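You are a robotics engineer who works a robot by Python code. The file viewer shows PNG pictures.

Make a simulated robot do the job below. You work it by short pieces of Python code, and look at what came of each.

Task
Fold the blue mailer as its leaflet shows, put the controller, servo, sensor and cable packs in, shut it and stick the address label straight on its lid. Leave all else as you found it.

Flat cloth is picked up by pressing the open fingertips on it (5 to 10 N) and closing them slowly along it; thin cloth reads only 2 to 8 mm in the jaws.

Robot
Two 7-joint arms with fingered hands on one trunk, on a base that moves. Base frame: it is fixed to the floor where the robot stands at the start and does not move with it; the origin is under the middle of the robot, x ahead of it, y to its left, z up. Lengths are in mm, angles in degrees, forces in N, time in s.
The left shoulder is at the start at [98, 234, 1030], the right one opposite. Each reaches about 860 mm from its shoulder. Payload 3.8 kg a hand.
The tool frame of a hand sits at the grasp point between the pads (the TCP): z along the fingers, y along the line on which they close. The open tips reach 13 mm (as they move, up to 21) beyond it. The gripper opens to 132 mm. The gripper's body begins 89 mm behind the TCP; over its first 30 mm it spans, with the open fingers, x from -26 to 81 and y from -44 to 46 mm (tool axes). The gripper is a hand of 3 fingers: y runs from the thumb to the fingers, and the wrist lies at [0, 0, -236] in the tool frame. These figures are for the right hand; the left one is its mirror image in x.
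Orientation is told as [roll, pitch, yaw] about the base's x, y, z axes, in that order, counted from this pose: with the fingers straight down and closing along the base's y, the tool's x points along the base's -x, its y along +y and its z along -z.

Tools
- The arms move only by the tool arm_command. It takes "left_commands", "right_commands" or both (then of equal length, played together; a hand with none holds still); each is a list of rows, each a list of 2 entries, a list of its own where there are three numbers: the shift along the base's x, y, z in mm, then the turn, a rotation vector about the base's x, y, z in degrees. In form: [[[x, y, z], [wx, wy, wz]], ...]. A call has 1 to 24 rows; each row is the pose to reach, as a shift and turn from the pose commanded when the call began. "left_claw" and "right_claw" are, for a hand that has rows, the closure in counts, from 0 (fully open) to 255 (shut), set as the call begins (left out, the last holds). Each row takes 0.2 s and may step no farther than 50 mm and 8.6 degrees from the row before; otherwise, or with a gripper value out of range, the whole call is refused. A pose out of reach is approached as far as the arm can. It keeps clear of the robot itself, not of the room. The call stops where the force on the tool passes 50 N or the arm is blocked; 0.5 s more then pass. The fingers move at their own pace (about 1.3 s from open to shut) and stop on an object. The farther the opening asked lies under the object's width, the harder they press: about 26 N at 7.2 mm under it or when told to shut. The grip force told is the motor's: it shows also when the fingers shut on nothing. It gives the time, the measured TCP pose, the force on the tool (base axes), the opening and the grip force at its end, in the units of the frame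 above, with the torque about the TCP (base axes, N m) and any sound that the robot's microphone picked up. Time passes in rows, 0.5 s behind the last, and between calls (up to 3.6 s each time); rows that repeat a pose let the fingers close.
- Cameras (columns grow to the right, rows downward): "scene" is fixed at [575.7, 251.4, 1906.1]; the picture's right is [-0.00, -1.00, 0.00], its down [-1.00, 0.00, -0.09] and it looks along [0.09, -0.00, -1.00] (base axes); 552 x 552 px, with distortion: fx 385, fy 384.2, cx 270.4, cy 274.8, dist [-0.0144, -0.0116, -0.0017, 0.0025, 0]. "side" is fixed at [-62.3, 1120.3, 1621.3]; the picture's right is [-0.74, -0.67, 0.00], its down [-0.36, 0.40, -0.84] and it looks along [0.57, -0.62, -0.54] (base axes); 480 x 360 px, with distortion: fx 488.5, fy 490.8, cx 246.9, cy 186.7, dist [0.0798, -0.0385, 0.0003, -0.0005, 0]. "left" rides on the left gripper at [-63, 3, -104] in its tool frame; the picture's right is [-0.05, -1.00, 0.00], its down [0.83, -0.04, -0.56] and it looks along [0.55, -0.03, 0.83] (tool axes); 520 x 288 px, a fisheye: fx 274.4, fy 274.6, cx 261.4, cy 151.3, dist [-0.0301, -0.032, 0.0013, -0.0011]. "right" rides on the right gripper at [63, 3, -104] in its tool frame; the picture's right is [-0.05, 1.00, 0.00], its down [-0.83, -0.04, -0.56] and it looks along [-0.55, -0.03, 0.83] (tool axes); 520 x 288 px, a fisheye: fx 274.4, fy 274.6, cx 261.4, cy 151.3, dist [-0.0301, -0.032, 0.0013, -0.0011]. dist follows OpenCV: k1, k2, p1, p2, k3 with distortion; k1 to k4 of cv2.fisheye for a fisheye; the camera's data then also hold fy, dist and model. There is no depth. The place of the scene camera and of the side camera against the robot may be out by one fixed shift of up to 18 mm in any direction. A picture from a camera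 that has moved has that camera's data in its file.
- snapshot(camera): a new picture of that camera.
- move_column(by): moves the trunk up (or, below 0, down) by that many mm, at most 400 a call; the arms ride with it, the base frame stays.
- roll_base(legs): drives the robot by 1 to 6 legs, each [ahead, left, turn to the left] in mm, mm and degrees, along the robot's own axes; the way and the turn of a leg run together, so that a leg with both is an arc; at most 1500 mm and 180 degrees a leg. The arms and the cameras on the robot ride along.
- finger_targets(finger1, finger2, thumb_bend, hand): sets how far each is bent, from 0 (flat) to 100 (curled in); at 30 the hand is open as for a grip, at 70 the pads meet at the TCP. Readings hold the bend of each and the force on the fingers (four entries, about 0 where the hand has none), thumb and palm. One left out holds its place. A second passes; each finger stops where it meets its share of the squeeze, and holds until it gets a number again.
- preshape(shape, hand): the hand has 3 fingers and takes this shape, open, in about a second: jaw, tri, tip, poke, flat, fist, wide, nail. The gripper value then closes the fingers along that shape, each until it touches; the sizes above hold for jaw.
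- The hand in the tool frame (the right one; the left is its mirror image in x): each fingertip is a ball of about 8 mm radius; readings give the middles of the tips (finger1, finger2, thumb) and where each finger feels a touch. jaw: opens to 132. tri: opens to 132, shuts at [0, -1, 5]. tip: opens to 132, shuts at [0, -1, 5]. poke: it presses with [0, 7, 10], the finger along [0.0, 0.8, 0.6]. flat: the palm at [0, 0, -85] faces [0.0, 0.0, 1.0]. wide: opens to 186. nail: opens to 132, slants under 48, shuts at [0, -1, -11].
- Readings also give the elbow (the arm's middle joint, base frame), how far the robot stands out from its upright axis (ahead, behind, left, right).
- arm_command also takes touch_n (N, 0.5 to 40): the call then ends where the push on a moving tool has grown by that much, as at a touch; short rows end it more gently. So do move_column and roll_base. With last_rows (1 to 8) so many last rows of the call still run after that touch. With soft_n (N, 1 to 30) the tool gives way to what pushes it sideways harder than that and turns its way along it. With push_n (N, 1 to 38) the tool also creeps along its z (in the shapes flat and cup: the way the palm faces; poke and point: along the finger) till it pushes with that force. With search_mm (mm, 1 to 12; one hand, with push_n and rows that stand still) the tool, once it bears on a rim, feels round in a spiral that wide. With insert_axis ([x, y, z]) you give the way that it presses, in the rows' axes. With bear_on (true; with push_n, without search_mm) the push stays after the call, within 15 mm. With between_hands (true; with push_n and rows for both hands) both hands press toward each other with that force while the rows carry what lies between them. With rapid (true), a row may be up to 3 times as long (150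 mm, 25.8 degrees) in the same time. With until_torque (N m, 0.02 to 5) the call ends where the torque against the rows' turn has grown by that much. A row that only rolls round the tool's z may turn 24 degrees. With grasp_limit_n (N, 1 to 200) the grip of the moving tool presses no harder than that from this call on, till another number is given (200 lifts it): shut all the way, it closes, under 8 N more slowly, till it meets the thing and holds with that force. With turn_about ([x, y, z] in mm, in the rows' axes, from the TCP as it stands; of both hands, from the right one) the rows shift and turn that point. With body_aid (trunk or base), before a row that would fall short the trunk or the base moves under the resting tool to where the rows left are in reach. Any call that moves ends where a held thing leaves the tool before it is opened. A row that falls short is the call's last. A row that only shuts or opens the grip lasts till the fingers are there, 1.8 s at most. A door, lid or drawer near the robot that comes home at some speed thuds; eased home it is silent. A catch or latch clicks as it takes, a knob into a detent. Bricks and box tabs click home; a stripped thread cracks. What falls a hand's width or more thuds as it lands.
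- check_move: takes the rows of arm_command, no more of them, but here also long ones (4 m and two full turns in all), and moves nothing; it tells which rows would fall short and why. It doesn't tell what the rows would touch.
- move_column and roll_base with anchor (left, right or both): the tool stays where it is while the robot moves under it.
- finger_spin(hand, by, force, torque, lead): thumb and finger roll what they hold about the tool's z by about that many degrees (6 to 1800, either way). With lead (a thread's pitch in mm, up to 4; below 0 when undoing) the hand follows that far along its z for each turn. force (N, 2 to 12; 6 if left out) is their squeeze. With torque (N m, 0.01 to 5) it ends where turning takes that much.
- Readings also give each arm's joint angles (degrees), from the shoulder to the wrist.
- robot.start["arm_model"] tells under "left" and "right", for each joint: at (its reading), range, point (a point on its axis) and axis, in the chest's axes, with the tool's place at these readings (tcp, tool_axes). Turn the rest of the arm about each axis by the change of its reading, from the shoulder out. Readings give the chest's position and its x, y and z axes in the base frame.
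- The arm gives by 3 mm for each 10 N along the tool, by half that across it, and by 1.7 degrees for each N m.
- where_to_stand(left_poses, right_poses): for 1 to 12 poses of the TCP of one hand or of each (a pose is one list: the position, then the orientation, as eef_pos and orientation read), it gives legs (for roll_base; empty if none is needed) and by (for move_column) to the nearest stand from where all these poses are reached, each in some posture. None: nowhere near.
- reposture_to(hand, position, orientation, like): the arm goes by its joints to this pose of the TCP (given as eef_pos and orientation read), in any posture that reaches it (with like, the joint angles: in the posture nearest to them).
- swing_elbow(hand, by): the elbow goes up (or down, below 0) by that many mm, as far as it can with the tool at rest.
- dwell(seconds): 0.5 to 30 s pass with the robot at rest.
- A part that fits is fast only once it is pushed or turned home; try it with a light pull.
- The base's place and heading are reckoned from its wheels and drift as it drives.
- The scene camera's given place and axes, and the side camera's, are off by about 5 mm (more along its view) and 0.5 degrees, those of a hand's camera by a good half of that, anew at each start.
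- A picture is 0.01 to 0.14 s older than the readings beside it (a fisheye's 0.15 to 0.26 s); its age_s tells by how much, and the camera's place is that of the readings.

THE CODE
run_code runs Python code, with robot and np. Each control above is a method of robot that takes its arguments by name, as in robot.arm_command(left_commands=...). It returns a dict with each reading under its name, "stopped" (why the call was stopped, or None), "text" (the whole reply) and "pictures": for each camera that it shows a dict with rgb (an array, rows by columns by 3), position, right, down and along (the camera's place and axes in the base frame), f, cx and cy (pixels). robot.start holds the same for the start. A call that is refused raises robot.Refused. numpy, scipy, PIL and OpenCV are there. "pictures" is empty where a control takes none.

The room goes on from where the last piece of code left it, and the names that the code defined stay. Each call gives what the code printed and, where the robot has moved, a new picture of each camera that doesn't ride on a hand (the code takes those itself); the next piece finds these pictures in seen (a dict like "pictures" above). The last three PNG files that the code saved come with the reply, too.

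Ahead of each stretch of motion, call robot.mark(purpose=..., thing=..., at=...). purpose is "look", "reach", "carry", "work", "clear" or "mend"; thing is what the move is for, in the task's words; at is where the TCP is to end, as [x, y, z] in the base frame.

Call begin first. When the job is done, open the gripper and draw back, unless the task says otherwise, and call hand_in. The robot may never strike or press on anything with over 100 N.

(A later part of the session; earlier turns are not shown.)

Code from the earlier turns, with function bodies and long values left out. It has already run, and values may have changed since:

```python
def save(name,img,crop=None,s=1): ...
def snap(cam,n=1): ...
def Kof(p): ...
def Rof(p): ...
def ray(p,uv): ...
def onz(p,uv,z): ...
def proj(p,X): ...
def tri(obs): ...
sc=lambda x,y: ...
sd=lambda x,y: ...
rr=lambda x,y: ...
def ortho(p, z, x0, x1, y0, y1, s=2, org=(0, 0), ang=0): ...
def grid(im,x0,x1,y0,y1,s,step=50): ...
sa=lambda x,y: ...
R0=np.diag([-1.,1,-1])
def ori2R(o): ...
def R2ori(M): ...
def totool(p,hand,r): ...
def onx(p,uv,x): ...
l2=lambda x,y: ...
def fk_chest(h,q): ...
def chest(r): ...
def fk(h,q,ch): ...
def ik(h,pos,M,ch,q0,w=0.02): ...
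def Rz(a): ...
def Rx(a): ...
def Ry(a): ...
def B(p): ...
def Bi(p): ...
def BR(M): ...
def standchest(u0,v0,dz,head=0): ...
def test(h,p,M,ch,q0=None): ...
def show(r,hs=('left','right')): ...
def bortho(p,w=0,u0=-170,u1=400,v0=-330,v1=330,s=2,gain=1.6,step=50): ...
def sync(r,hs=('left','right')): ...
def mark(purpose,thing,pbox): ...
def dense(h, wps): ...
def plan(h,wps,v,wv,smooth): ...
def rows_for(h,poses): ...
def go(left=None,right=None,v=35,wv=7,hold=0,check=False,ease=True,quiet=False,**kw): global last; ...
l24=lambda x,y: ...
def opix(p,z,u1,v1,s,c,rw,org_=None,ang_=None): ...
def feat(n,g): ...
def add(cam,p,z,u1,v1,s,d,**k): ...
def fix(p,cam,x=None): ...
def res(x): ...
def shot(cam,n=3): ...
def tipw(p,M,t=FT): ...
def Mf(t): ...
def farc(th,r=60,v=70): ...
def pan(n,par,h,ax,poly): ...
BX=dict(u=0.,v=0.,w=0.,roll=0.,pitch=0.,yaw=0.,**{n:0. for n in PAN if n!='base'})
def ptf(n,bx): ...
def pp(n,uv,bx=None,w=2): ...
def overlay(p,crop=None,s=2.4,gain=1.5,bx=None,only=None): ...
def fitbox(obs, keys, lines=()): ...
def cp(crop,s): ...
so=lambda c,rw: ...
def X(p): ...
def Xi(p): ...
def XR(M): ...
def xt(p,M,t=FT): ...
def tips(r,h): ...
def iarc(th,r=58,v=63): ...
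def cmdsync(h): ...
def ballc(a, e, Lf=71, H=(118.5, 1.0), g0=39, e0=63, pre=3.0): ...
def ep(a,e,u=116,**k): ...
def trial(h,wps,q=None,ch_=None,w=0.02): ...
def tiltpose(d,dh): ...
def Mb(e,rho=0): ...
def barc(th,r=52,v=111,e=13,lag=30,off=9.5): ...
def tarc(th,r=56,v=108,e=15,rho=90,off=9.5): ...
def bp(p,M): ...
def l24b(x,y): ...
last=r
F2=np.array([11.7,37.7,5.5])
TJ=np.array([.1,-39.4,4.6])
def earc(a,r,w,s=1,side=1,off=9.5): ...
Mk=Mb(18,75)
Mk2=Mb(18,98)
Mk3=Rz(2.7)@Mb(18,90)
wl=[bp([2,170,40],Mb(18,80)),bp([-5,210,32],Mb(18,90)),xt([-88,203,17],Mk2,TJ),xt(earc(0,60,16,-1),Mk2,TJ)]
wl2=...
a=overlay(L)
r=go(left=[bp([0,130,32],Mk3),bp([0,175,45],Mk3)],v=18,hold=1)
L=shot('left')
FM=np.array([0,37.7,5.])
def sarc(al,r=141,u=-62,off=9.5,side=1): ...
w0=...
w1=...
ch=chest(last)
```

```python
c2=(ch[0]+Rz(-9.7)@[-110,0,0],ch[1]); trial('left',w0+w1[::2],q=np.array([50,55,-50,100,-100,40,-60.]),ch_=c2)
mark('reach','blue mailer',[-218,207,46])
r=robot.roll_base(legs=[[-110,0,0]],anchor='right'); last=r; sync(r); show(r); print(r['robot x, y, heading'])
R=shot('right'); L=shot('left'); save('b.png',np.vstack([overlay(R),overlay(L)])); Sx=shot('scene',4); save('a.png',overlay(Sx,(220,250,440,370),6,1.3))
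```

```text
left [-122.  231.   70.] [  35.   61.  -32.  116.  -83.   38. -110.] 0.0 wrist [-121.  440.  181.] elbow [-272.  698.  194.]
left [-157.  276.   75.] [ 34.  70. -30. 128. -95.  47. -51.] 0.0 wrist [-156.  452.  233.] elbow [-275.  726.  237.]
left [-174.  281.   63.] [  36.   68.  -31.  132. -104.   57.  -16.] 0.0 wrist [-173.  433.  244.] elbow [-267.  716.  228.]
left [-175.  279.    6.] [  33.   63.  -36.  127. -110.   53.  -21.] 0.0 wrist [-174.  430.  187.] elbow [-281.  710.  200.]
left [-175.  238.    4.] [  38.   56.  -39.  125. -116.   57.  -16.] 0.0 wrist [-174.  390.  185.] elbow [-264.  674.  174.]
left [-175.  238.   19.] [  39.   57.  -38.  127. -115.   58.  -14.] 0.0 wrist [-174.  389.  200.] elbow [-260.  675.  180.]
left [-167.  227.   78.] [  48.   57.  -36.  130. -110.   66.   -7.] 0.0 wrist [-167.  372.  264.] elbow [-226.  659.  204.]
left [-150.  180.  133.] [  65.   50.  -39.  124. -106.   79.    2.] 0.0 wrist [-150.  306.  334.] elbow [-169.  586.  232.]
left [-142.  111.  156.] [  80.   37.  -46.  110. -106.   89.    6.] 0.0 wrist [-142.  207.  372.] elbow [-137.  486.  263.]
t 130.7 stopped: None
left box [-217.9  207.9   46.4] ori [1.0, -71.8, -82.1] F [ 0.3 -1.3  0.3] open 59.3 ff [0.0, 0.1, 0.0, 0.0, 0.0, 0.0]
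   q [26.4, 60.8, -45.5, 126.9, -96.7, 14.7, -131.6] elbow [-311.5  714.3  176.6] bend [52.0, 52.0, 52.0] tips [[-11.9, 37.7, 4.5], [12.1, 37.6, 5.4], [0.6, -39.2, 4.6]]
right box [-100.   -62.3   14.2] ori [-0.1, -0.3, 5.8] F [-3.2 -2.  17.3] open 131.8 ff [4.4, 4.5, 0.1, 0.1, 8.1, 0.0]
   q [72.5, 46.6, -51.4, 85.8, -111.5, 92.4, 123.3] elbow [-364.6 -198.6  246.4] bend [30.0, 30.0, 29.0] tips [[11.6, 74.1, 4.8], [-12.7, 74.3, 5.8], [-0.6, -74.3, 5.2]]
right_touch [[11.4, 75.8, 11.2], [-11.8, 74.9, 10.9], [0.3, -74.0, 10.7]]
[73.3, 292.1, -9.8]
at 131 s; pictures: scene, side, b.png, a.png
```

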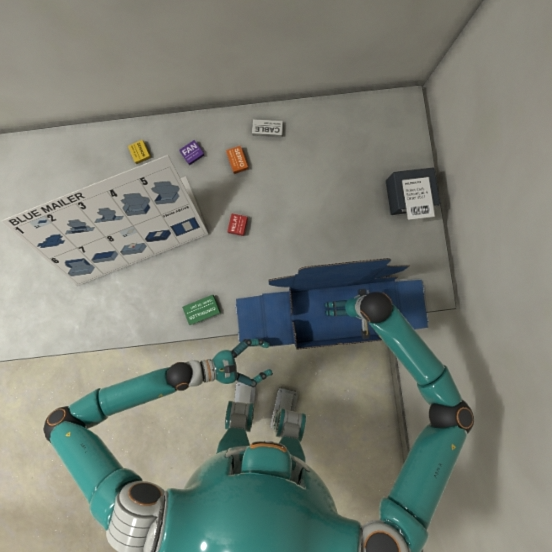

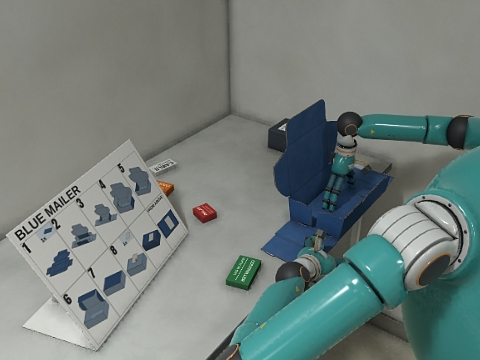

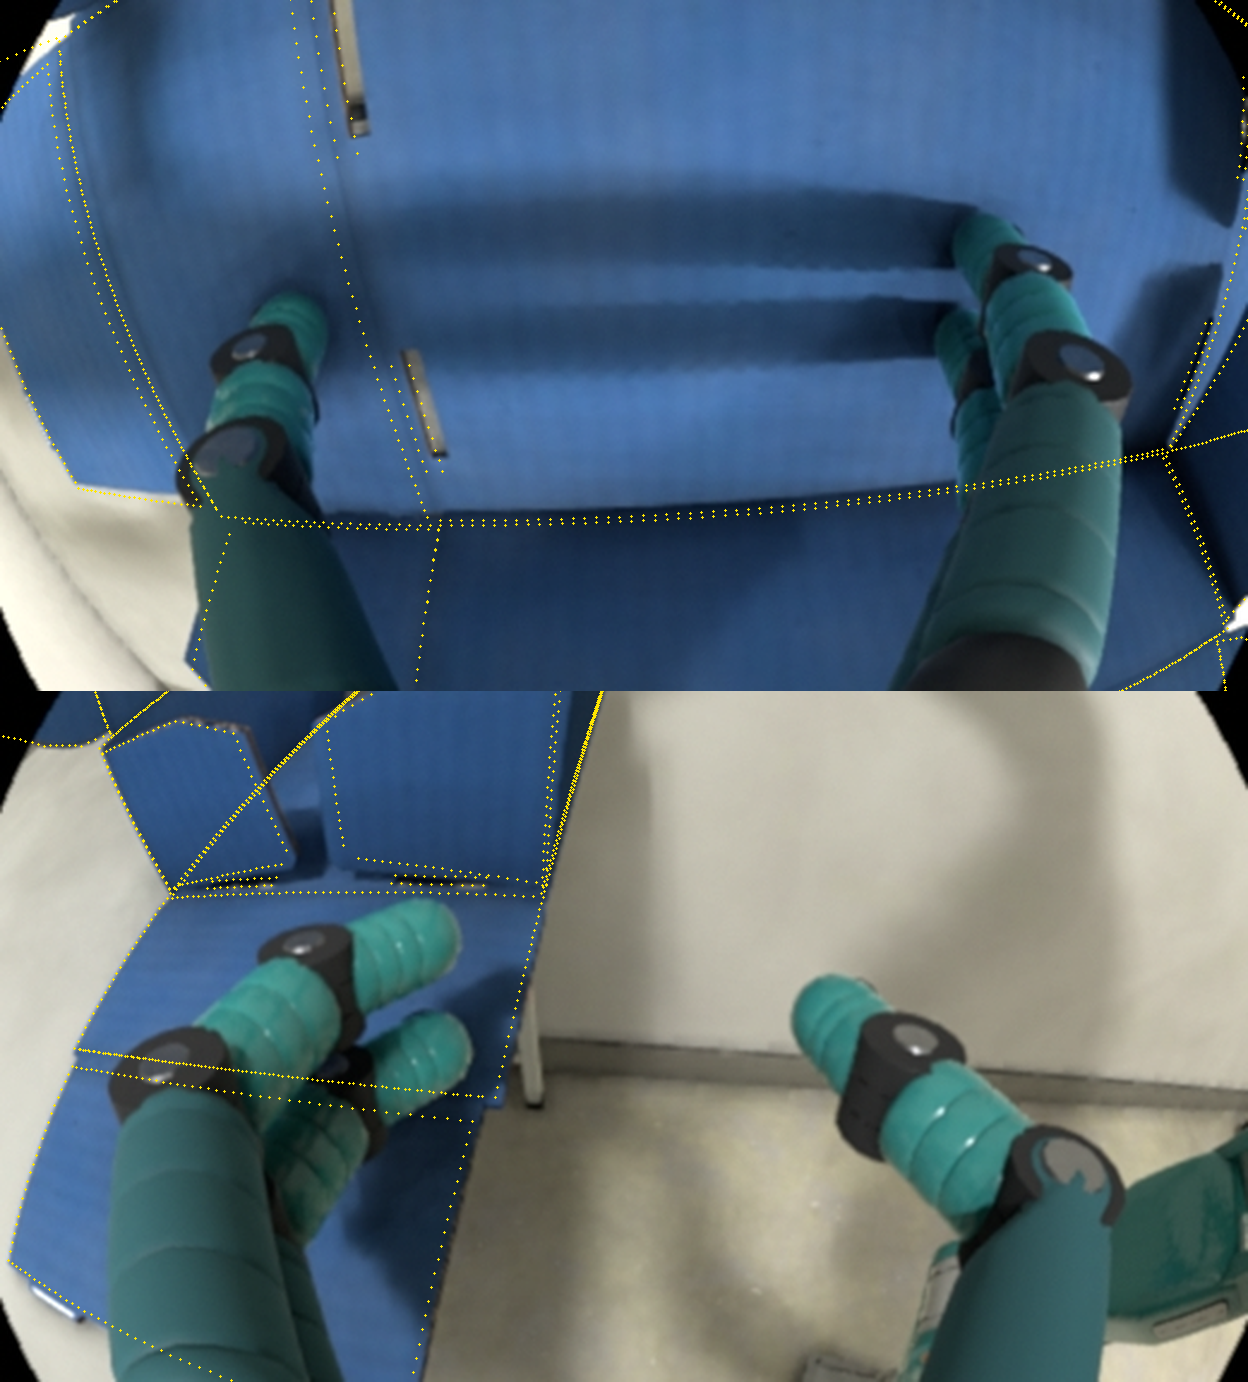

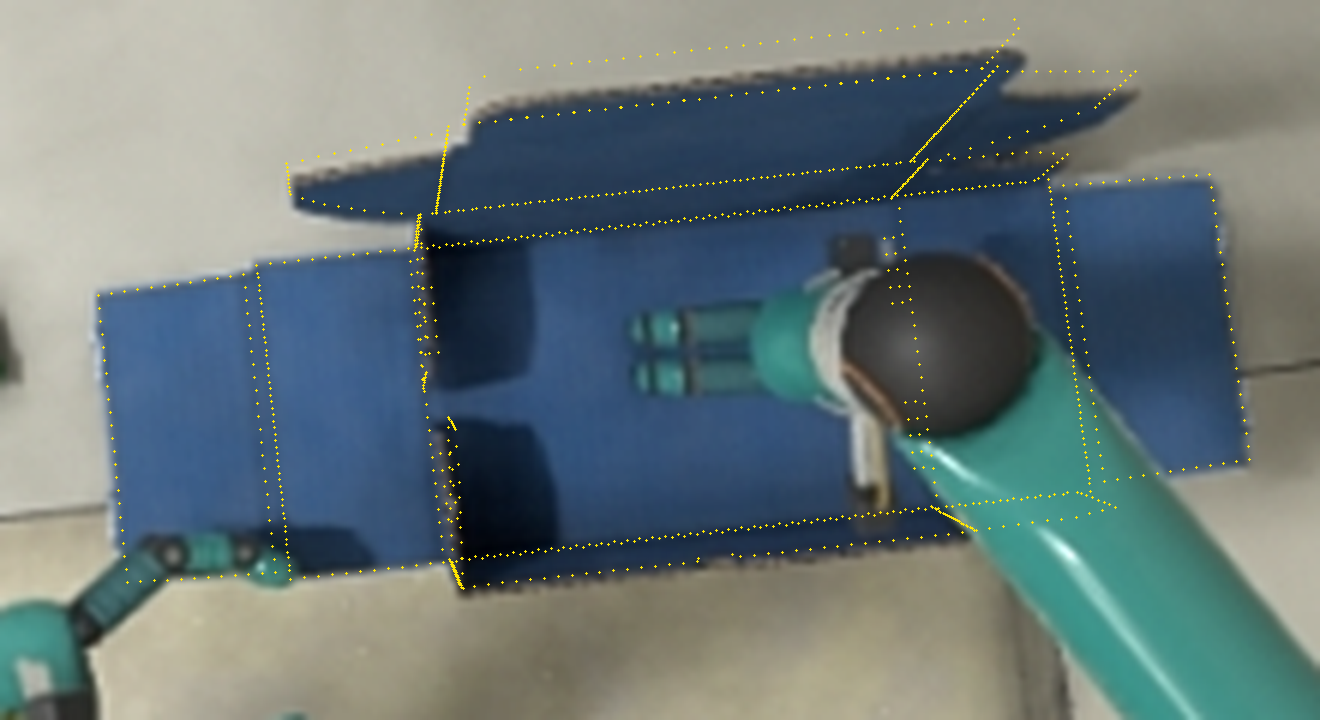

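```python
BX.update(u=-113.5,v=2.5,yaw=-0.3,back=82,lid=2,front=84,beL=89,feL=90)
w0=[xt([-64,255,48],Mb(34,45),FM),xt([-63,303,30],Mb(48,5),FM),xt([-63,306,-8],Mb(50,0),FM),xt([-63,295,-25],Mb(50,0),FM),xt([-63,262,-25],Mb(50,0),FM)]
w1=[xt(sarc(al,r_,u),Mb(e),FM) for al,r_,u,e in((0,141,-62,50),(10,141,-61,50),(25,140,-54,52),(40,140,-45,55),(55,139,-38,58),(70,138,-33,62),(85,137,-30,66),(97,137,-30,68))]
go(left=w0,check=True,v=22)
mark('reach','blue mailer',w0[-1][0])
r=go(left=w0,v=22,wv=7); print(tips(r,'left'))
L=shot('left'); save('b.png',overlay(L))
go(left=w1,check=True,v=14)
```

```text
every row is in reach
left fingertips at the last pose, as now bent (base frame): [[478.0, 340.0, 754.0], [454.0, 336.0, 755.0], [472.0, 280.0, 804.0]]
t 134.8 stopped: None
left box [-177.1  239.4    3.5] ori [-40.2, 0.1, 5.9] F [-0.6 -0.3 -0.1] open 59.3 ff [0.1, 0.0, 0.0, 0.1, 0.0, 0.0]
   q [34.1, 52.3, -34.0, 124.8, -116.2, 60.9, -18.9] elbow [-280.6  668.9  150.6] bend [52.0, 52.0, 52.0] tips [[-11.9, 37.7, 4.5], [12.1, 38.2, 5.0], [0.6, -39.2, 4.6]]
right_touch [[11.5, 73.6, 11.3], [-11.2, 75.5, 10.8], [-0.3, -75.7, 11.3]]
[[-52.9 262.5 -24.3]
 [-76.9 262.6 -25. ]
 [-65.5 203.7  25.3]]
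every row is in reach
left fingertips at the last pose, as now bent (base frame): [[526.0, 196.0, 917.0], [502.0, 193.0, 917.0], [522.0, 124.0, 947.0]]
at 135 s; pictures: scene, side, b.png
```

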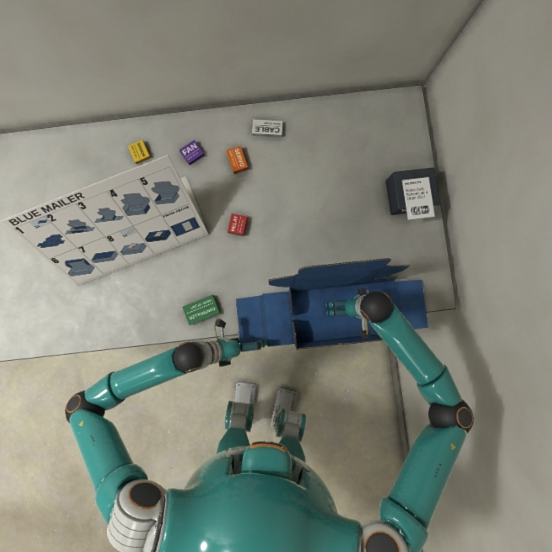

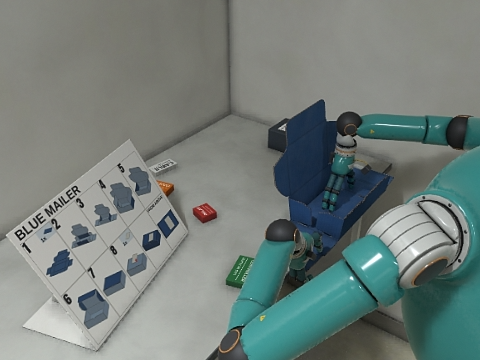

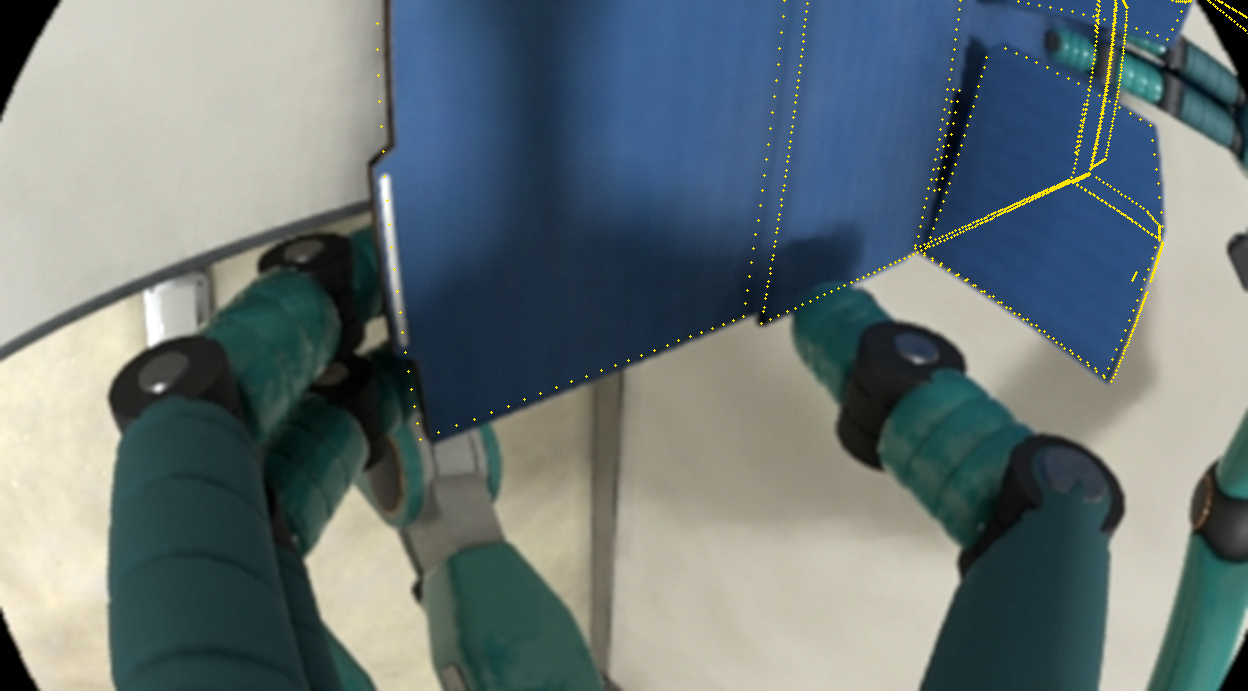

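```python
mark('work','blue mailer',w1[-1][0])
r=go(left=w1,v=14,hold=1); print(tips(r,'left')); show(r,['right'])
BX.update(outL=88,rimL=12,inL=12)
L=shot('left'); R=shot('right'); save('b.png',np.vstack([overlay(L),overlay(R)])); Dx=shot('side'); save('c.png',overlay(Dx,(240,110,410,280),6,1.3))
```

```text
t 139.5 stopped: None
left box [-145.    83.3  156.2] ori [-22.2, 0.1, 5.9] F [-0.4  0.2 -0.1] open 59.8 ff [0.4, 0.5, 0.0, 0.0, 0.1, 0.1]
   q [82.1, 30.2, -45.1, 104.3, -109.1, 92.7, 5.6] elbow [-139.5  447.5  256.4] bend [52.0, 52.0, 52.0] tips [[-11.9, 37.7, 4.5], [12.1, 38.2, 5.0], [0.6, -39.2, 4.6]]
left_touch [[-12.3, 31.7, 10.7], [11.9, 31.7, 9.6], None]
right_touch [[12.2, 76.1, 11.2], [-11.3, 74.5, 11.4], [0.0, -75.1, 11.2]]
[[-20.  113.8 137.8]
 [-44.  114.2 137.2]
 [-32.6  42.6 166.8]]
t 139.5 stopped: None
right box [-99.7 -62.1  16. ] ori [0.1, -0.2, 5.8] F [-1.5 -2.  18. ] open 131.7 ff [6.8, 3.1, 0.0, 0.0, 8.5, 0.0]
   q [72.6, 46.4, -51.4, 85.5, -111.3, 92.5, 123.2] elbow [-364.6 -198.6  246.4] bend [30.0, 30.0, 29.0] tips [[11.6, 74.1, 4.8], [-12.7, 74.3, 5.8], [0.1, -75.1, 4.7]]
left_touch [[-12.3, 31.7, 10.7], [11.9, 31.7, 9.6], None]
right_touch [[12.2, 76.1, 11.2], [-11.3, 74.5, 11.4], [0.0, -75.1, 11.2]]
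at 139 s; pictures: scene, side, b.png, c.png
```

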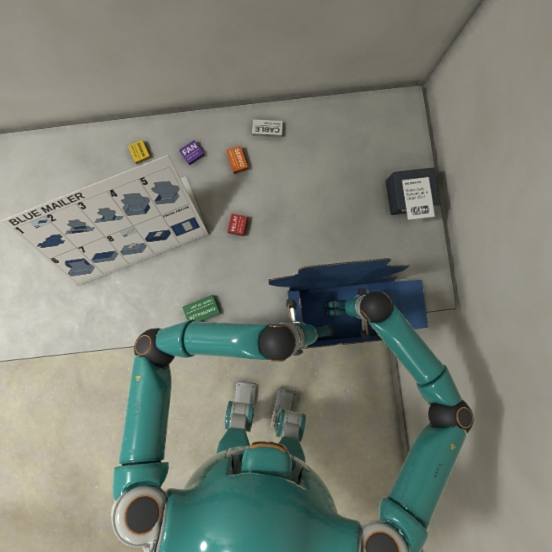

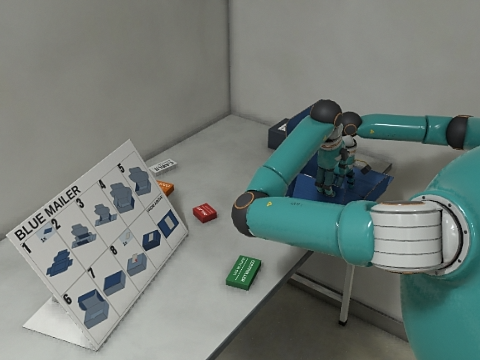

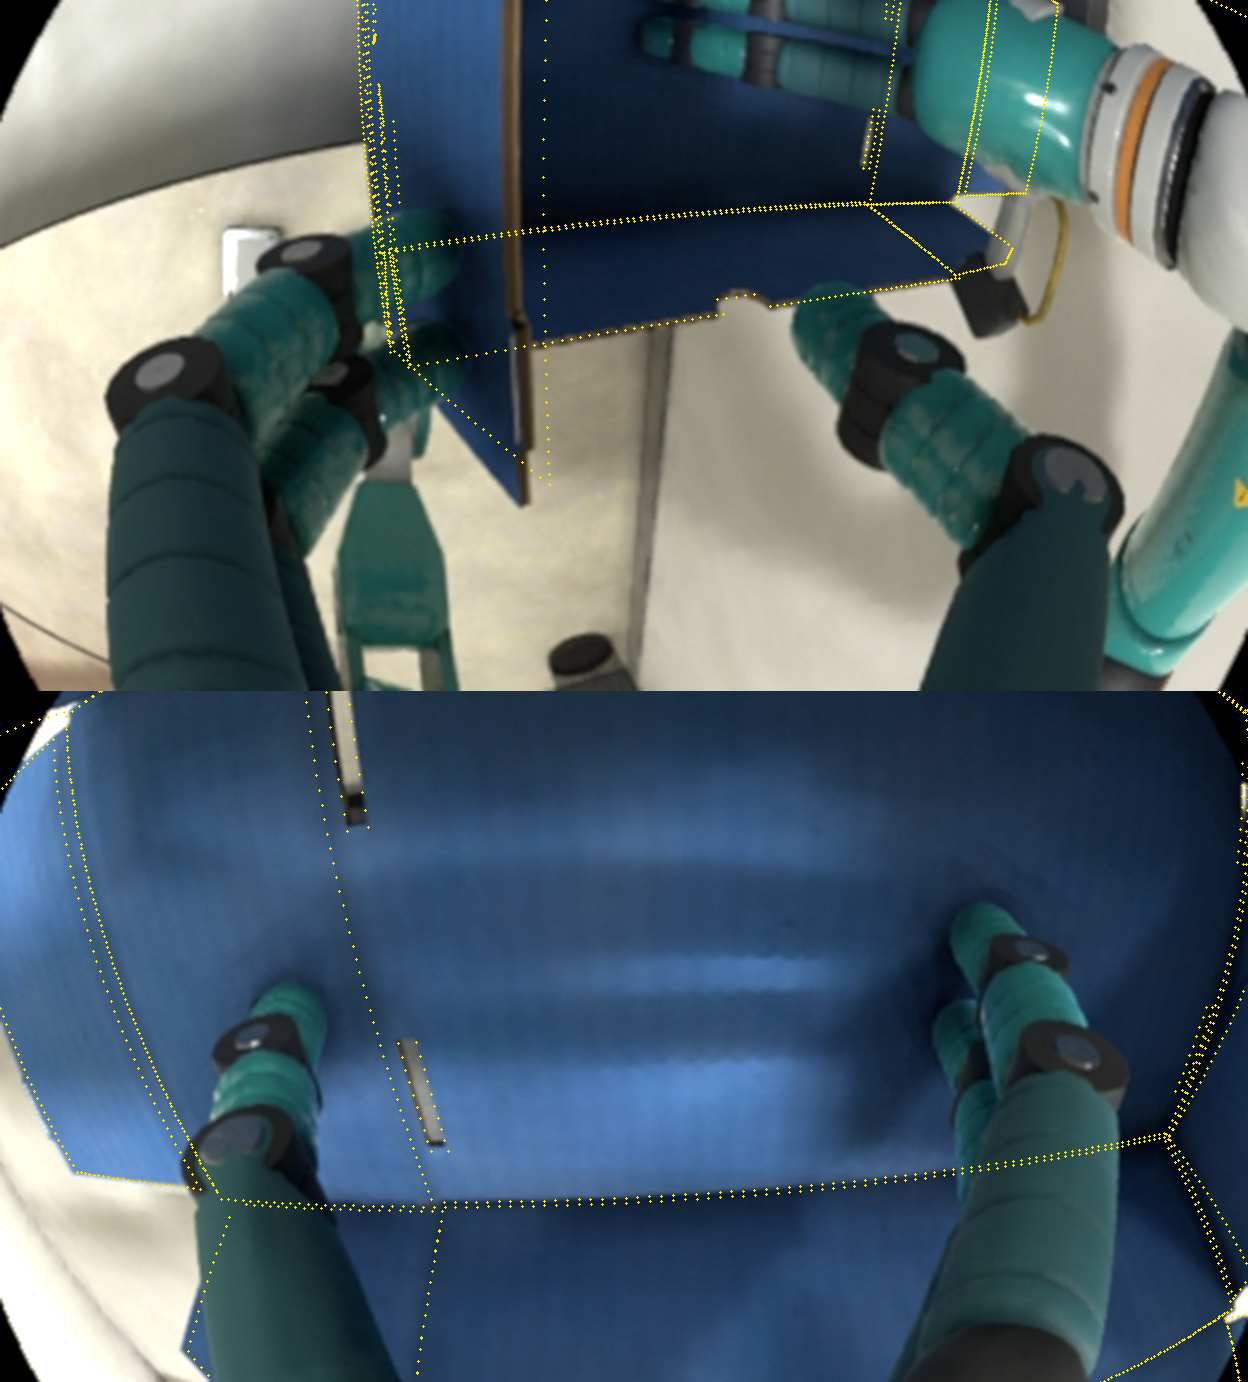

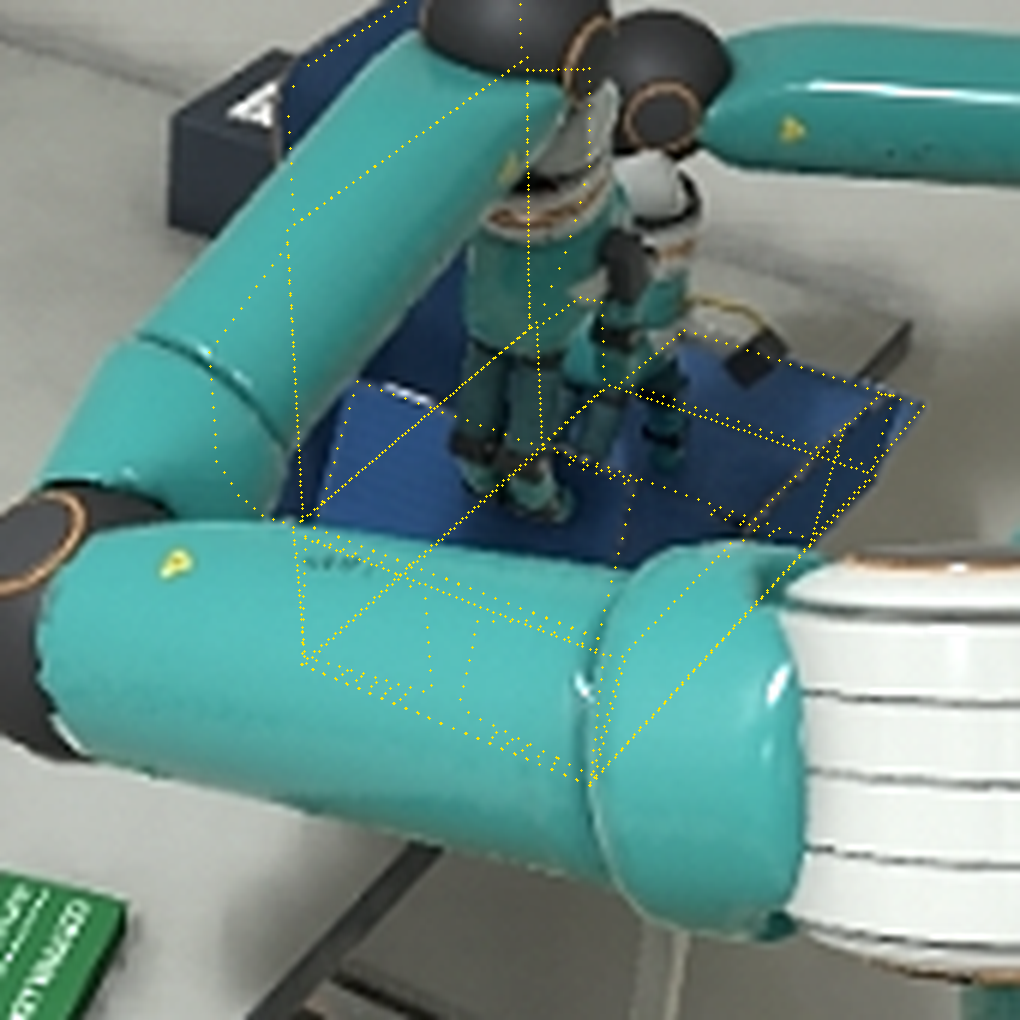

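```python
def flap_pt(o,phi,s,u,side=1,off=9.5):
    k='L' if side==1 else 'R'; bx=dict(BX); bx.update(u=0,v=0,w=-.5,yaw=0,roll=0,pitch=0); bx['out'+k]=o; bx['rim'+k]=phi/2; bx['in'+k]=phi/2
    return pp('in'+k,(u,side*(203+s)),bx,w=1-off)
def Ms(t,p=15): return Ry(-p)@Rx(-t)@R0
TJ=np.array([0,-34.3,4.5]); FM=np.array([0,37.7,5.])
w0=[xt([-30,160,141],Mb(64),FM),xt([-28,215,143],Mb(60),FM),xt([-22,215,172],Ms(33,6),TJ),xt([-14,248,150],Ms(40,12),TJ),xt([-10,232,104],Ms(42),TJ)]
seq=[(55,4,48,42),(70,12,48,38),(82,18,47,33),(90,28,46,29),(90,50,45,26),(90,70,45,25),(90,90,45,25),(90,105,46,22),(90,118,48,13),(90,131,51,0)]
w1=[xt(flap_pt(o,ph,s_,-10),Ms(t),TJ) for o,ph,s_,t in seq]
for (p,M),q in zip(w1,seq): print(q,Xi(p+M@TJ),Xi(p+M@[0,33,5]))
go(left=w0,check=True,v=25)
mark('reach','blue mailer',w0[-1][0])
r=go(left=w0,v=24,left_claw=186); print(tips(r,'left'))
BX.update(outL=58,rimL=2,inL=2)
L=shot('left'); save('b.png',overlay(L)); go(left=w1,check=True,v=14)
```

```text
(55, 4, 48, 42) [-10.  200.7 104.1] [  1.8 250.4  60.2]
(70, 12, 48, 38) [-10.  164.4 124. ] [  0.8 217.2  83.6]
(82, 18, 47, 33) [-10.  132.5 129.7] [ -0.4 188.7  93.9]
(90, 28, 46, 29) [-10.  106.1 127.4] [ -1.4 164.7  95.4]
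(90, 50, 45, 26) [-10.   89.7 118. ] [ -2.2 149.9  89.1]
(90, 70, 45, 25) [-10.   77.9 105.6] [ -2.5 138.7  77.6]
(90, 90, 45, 25) [-10.   71.1  89.9] [ -2.5 131.8  62. ]
(90, 105, 46, 22) [-10.   68.6  77. ] [ -3.4 130.8  52.2]
(90, 118, 48, 13) [-10.   68.2  65. ] [ -6.  133.6  49.9]
(90, 131, 51, 0) [-10.   69.9  52.1] [ -9.9 137.2  51.6]
every row is in reach
left fingertips at the last pose, as now bent (base frame): [[540.0, 370.0, 839.0], [517.0, 367.0, 833.0], [521.0, 311.0, 887.0]]
t 142.4 stopped: None
left box [-117.2  262.5   82.9] ori [-41.9, -14.8, 6.3] F [0.5 0.2 0.8] open 49.7 ff [0.0, 0.1, 0.0, 0.1, 0.0, 0.0]
   q [34.8, 58.1, -23.2, 130.0, -116.5, 61.6, -22.9] elbow [-273.1  690.5  185.9] bend [55.0, 55.0, 55.0] tips [[-12.2, 32.3, 5.4], [11.8, 33.1, 4.2], [0.0, -34.0, 3.8]]
right_touch [[12.6, 76.0, 10.5], [-11.0, 73.6, 10.8], [-1.2, -77.3, 10.5]]
[[ 13.2 280.5  61.3]
 [-10.1 281.8  55.5]
 [-10.  232.1 102.1]]
every row is in reach
left fingertips at the last pose, as now bent (base frame): [[543.0, 221.0, 834.0], [520.0, 219.0, 828.0], [539.0, 153.0, 832.0]]
at 142 s; pictures: scene, side, b.png
```

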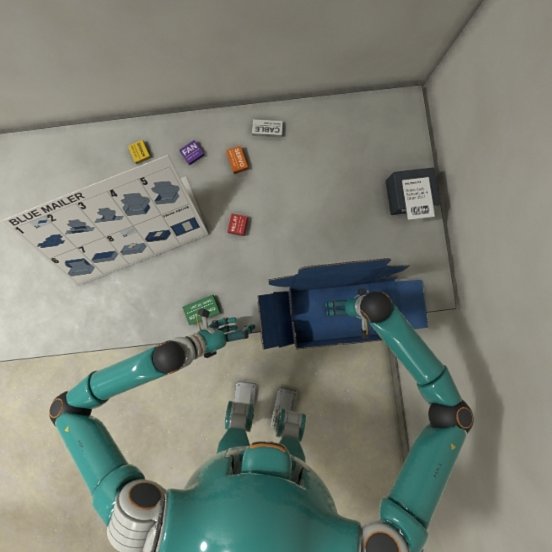

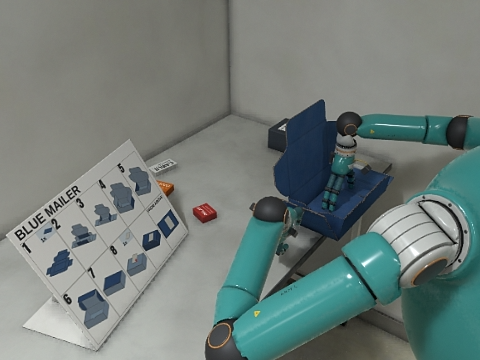

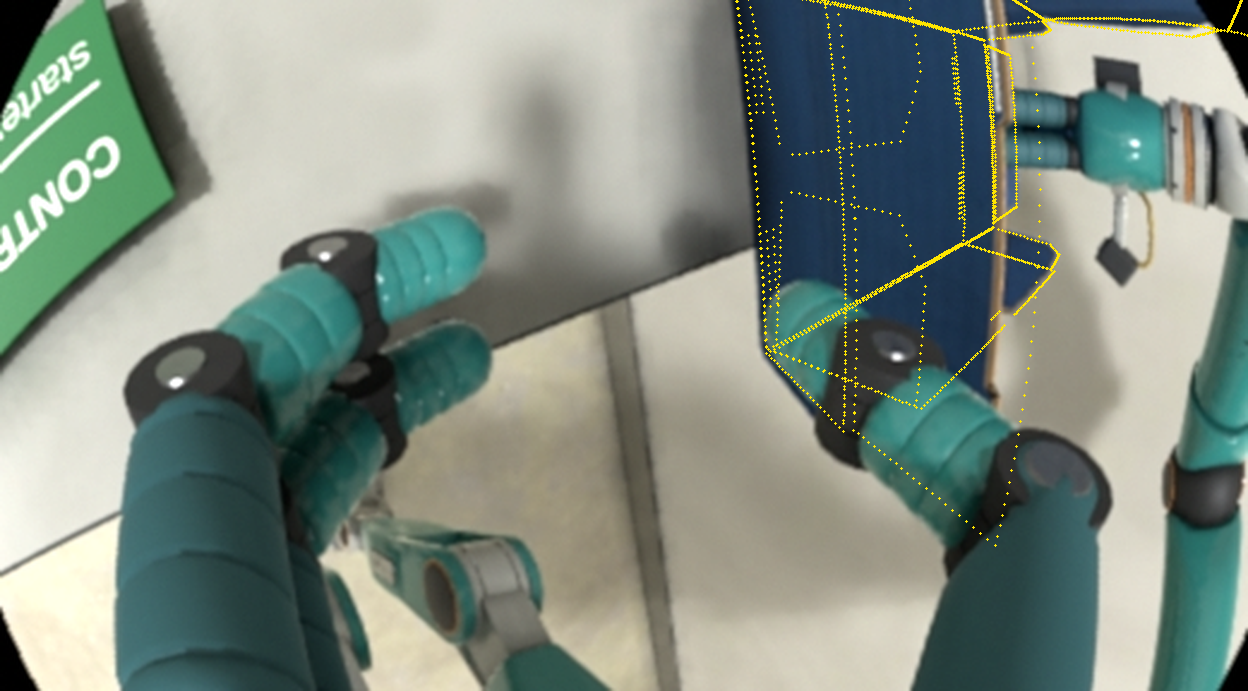

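```python
TJ=np.array([0,-34.,3.8])
seq=[(55,4,48,42),(70,12,48,38),(82,18,47,33),(90,28,46,29),(90,50,45,26),(90,70,44,25),(90,90,43.5,25),(90,105,44.5,22),(90,118,47,13),(90,131,51,0)]
w1=[xt(flap_pt(o,ph,s_,-10),Ms(t),TJ) for o,ph,s_,t in seq]
mark('work','blue mailer',w1[7][0])
r=go(left=w1[:8],v=13,wv=5,hold=1); print(tips(r,'left'))
BX.update(outL=90,rimL=52,inL=52)
L=shot('left'); R=shot('right'); save('b.png',np.vstack([overlay(L),overlay(R)])); Dx=shot('side'); save('c.png',overlay(Dx,(240,110,410,280),6,1.3))
```

```text
t 146.3 stopped: None
left box [-123.1  104.6   70.8] ori [-22.5, -15.0, 6.3] F [0.3 0.9 3.1] open 51.7 ff [0.1, 0.0, 0.0, 0.0, 3.5, 0.0]
   q [67.9, 29.6, -48.6, 111.5, -135.2, 89.6, -0.1] elbow [-175.1  480.3  186.2] bend [55.0, 55.0, 54.0] tips [[-12.2, 32.3, 5.4], [11.8, 33.1, 4.2], [0.1, -35.9, 4.7]]
left_touch [None, None, [2.0, -33.0, 11.1]]
right_touch [[11.7, 75.3, 10.6], [-10.9, 73.8, 11.4], [0.5, -74.9, 11.0]]
[[  6.  129.9  57.2]
 [-17.4 131.   51.8]
 [-12.5  67.1  79.9]]
at 146 s; pictures: scene, side, b.png, c.png
```

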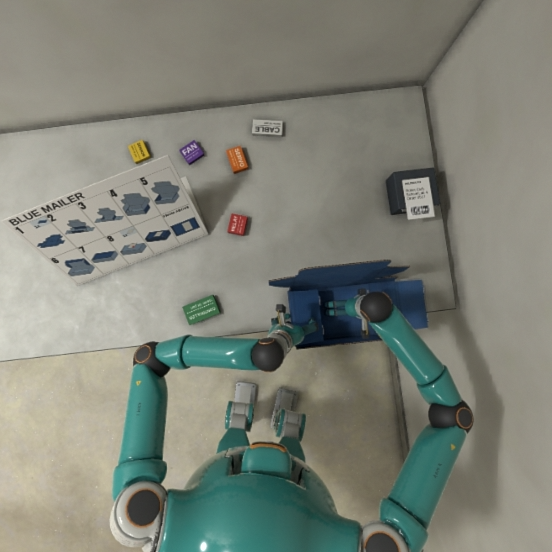

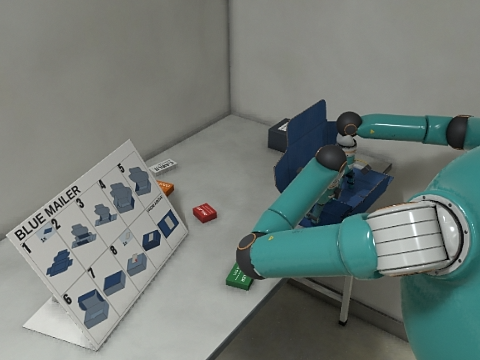

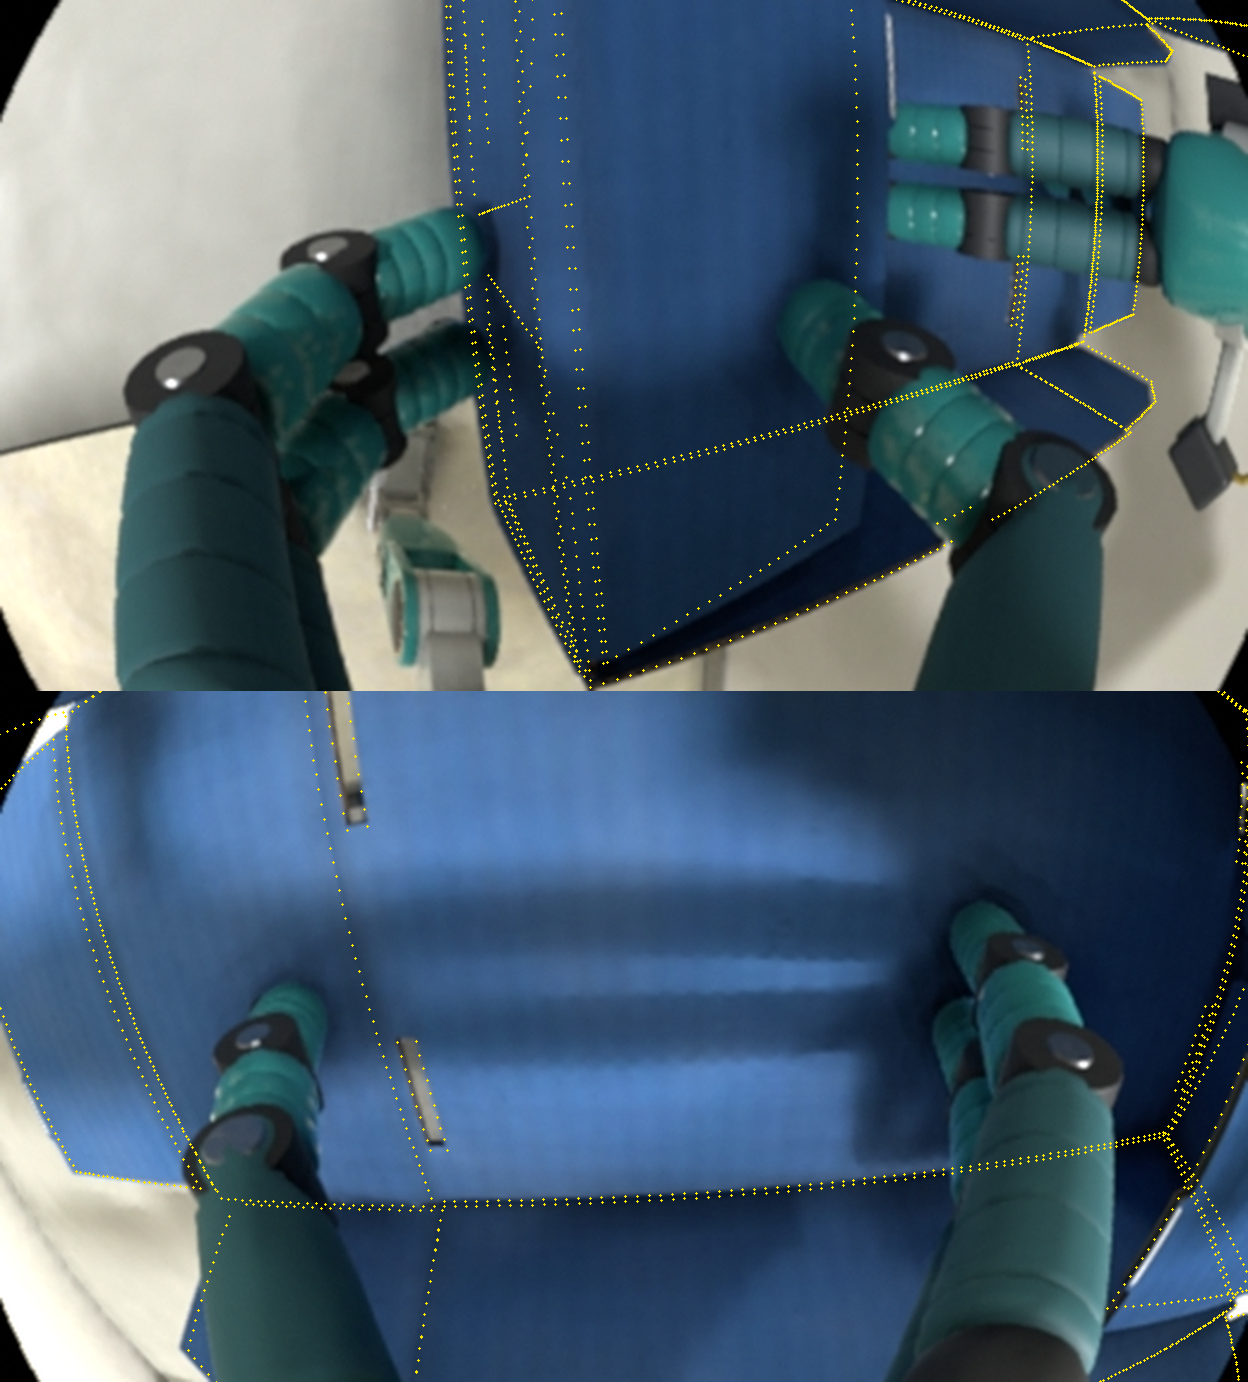

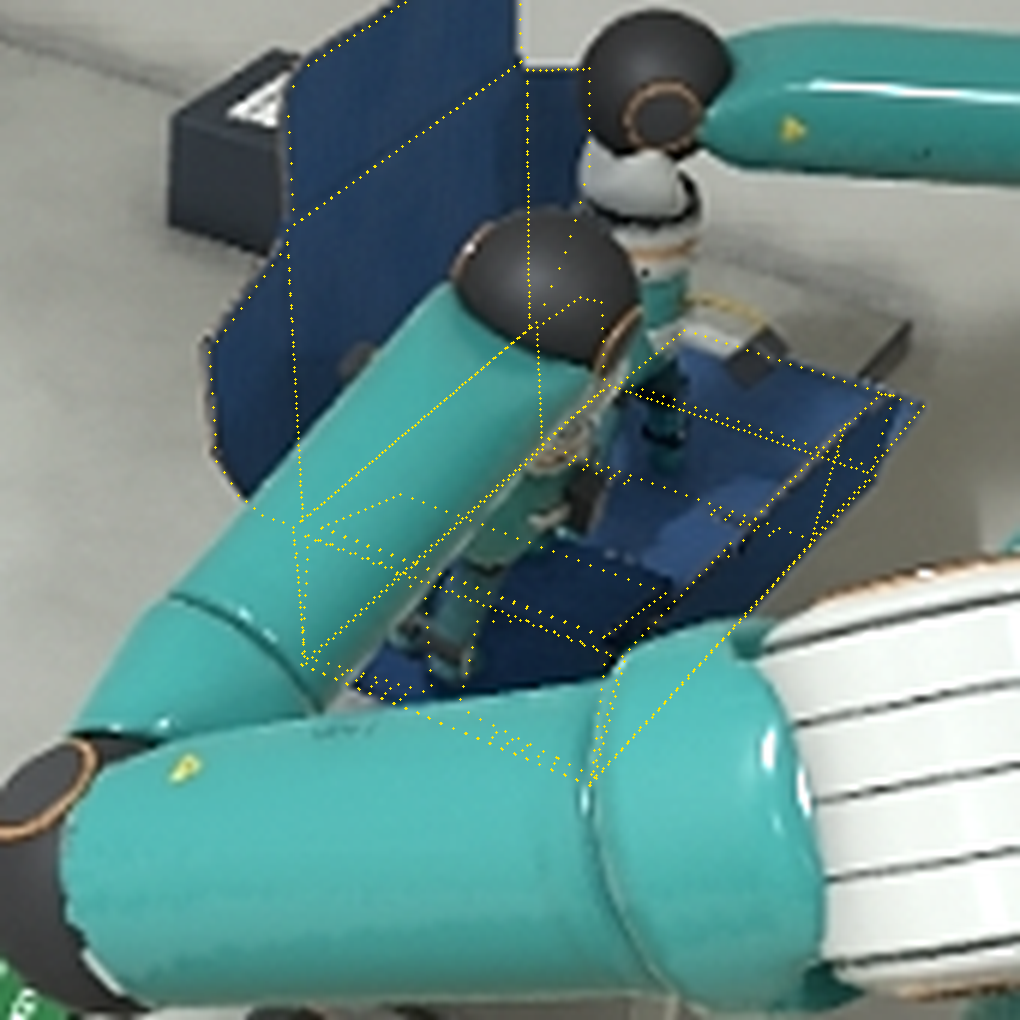

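```python
FM=np.array([0,32.7,4.8])
w2=[xt([-6,132,52],Ms(12),FM),xt([-8,132.5,49],Ms(0),FM)]
mark('work','blue mailer',w2[-1][0])
r=go(left=w2,v=6,wv=4); print(tips(r,'left'))
r=robot.finger_targets(thumb_bend=67,hand='left'); last=r; show(r,['left']); print(tips(r,'left'))
BX.update(outL=90,rimL=73,inL=73)
L=shot('left'); R=shot('right'); save('b.png',np.vstack([overlay(L),overlay(R)]))
```

```text
t 148.2 stopped: None
left box [-123.   102.1   53.8] ori [-0.3, -15.2, 6.0] F [-0.9 -0.1  1.9] open 50.1 ff [0.0, 0.0, 0.0, 0.0, 2.0, 0.0]
   q [82.8, 21.0, -60.8, 95.4, -128.5, 103.0, 7.1] elbow [-156.2  397.8  234.8] bend [55.0, 55.0, 55.0] tips [[-12.2, 32.3, 5.4], [11.8, 33.1, 4.2], [-0.3, -34.5, 3.4]]
left_touch [None, None, [1.1, -30.4, 10.5]]
right_touch [[12.1, 76.0, 11.2], [-10.7, 74.4, 10.9], [0.3, -76.2, 11.1]]
[[  3.3 131.8  51.6]
 [-20.2 132.6  46.5]
 [ -8.9  65.   50.8]]
t 149.1 stopped: None
left box [-124.1  100.1   53.4] ori [-0.3, -15.2, 5.9] F [-0.3 -2.3  0.3] open 42.6 ff [0.0, 0.0, 0.1, 0.0, 2.6, 0.0]
   q [82.8, 21.0, -60.8, 95.3, -128.6, 102.8, 7.1] elbow [-156.2  397.8  234.8] bend [55.0, 55.0, 63.0] tips [[-12.2, 32.3, 5.4], [11.8, 33.1, 4.2], [0.0, -22.3, 6.4]]
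left_touch [None, None, [1.1, -18.3, 10.7]]
right_touch [[12.1, 75.6, 11.0], [-10.3, 74.8, 10.7], [-0.2, -75.0, 11.7]]
[[  2.2 129.8  51.2]
 [-21.3 130.7  46.1]
 [ -9.5  75.2  47.3]]
at 149 s; pictures: scene, side, b.png
```

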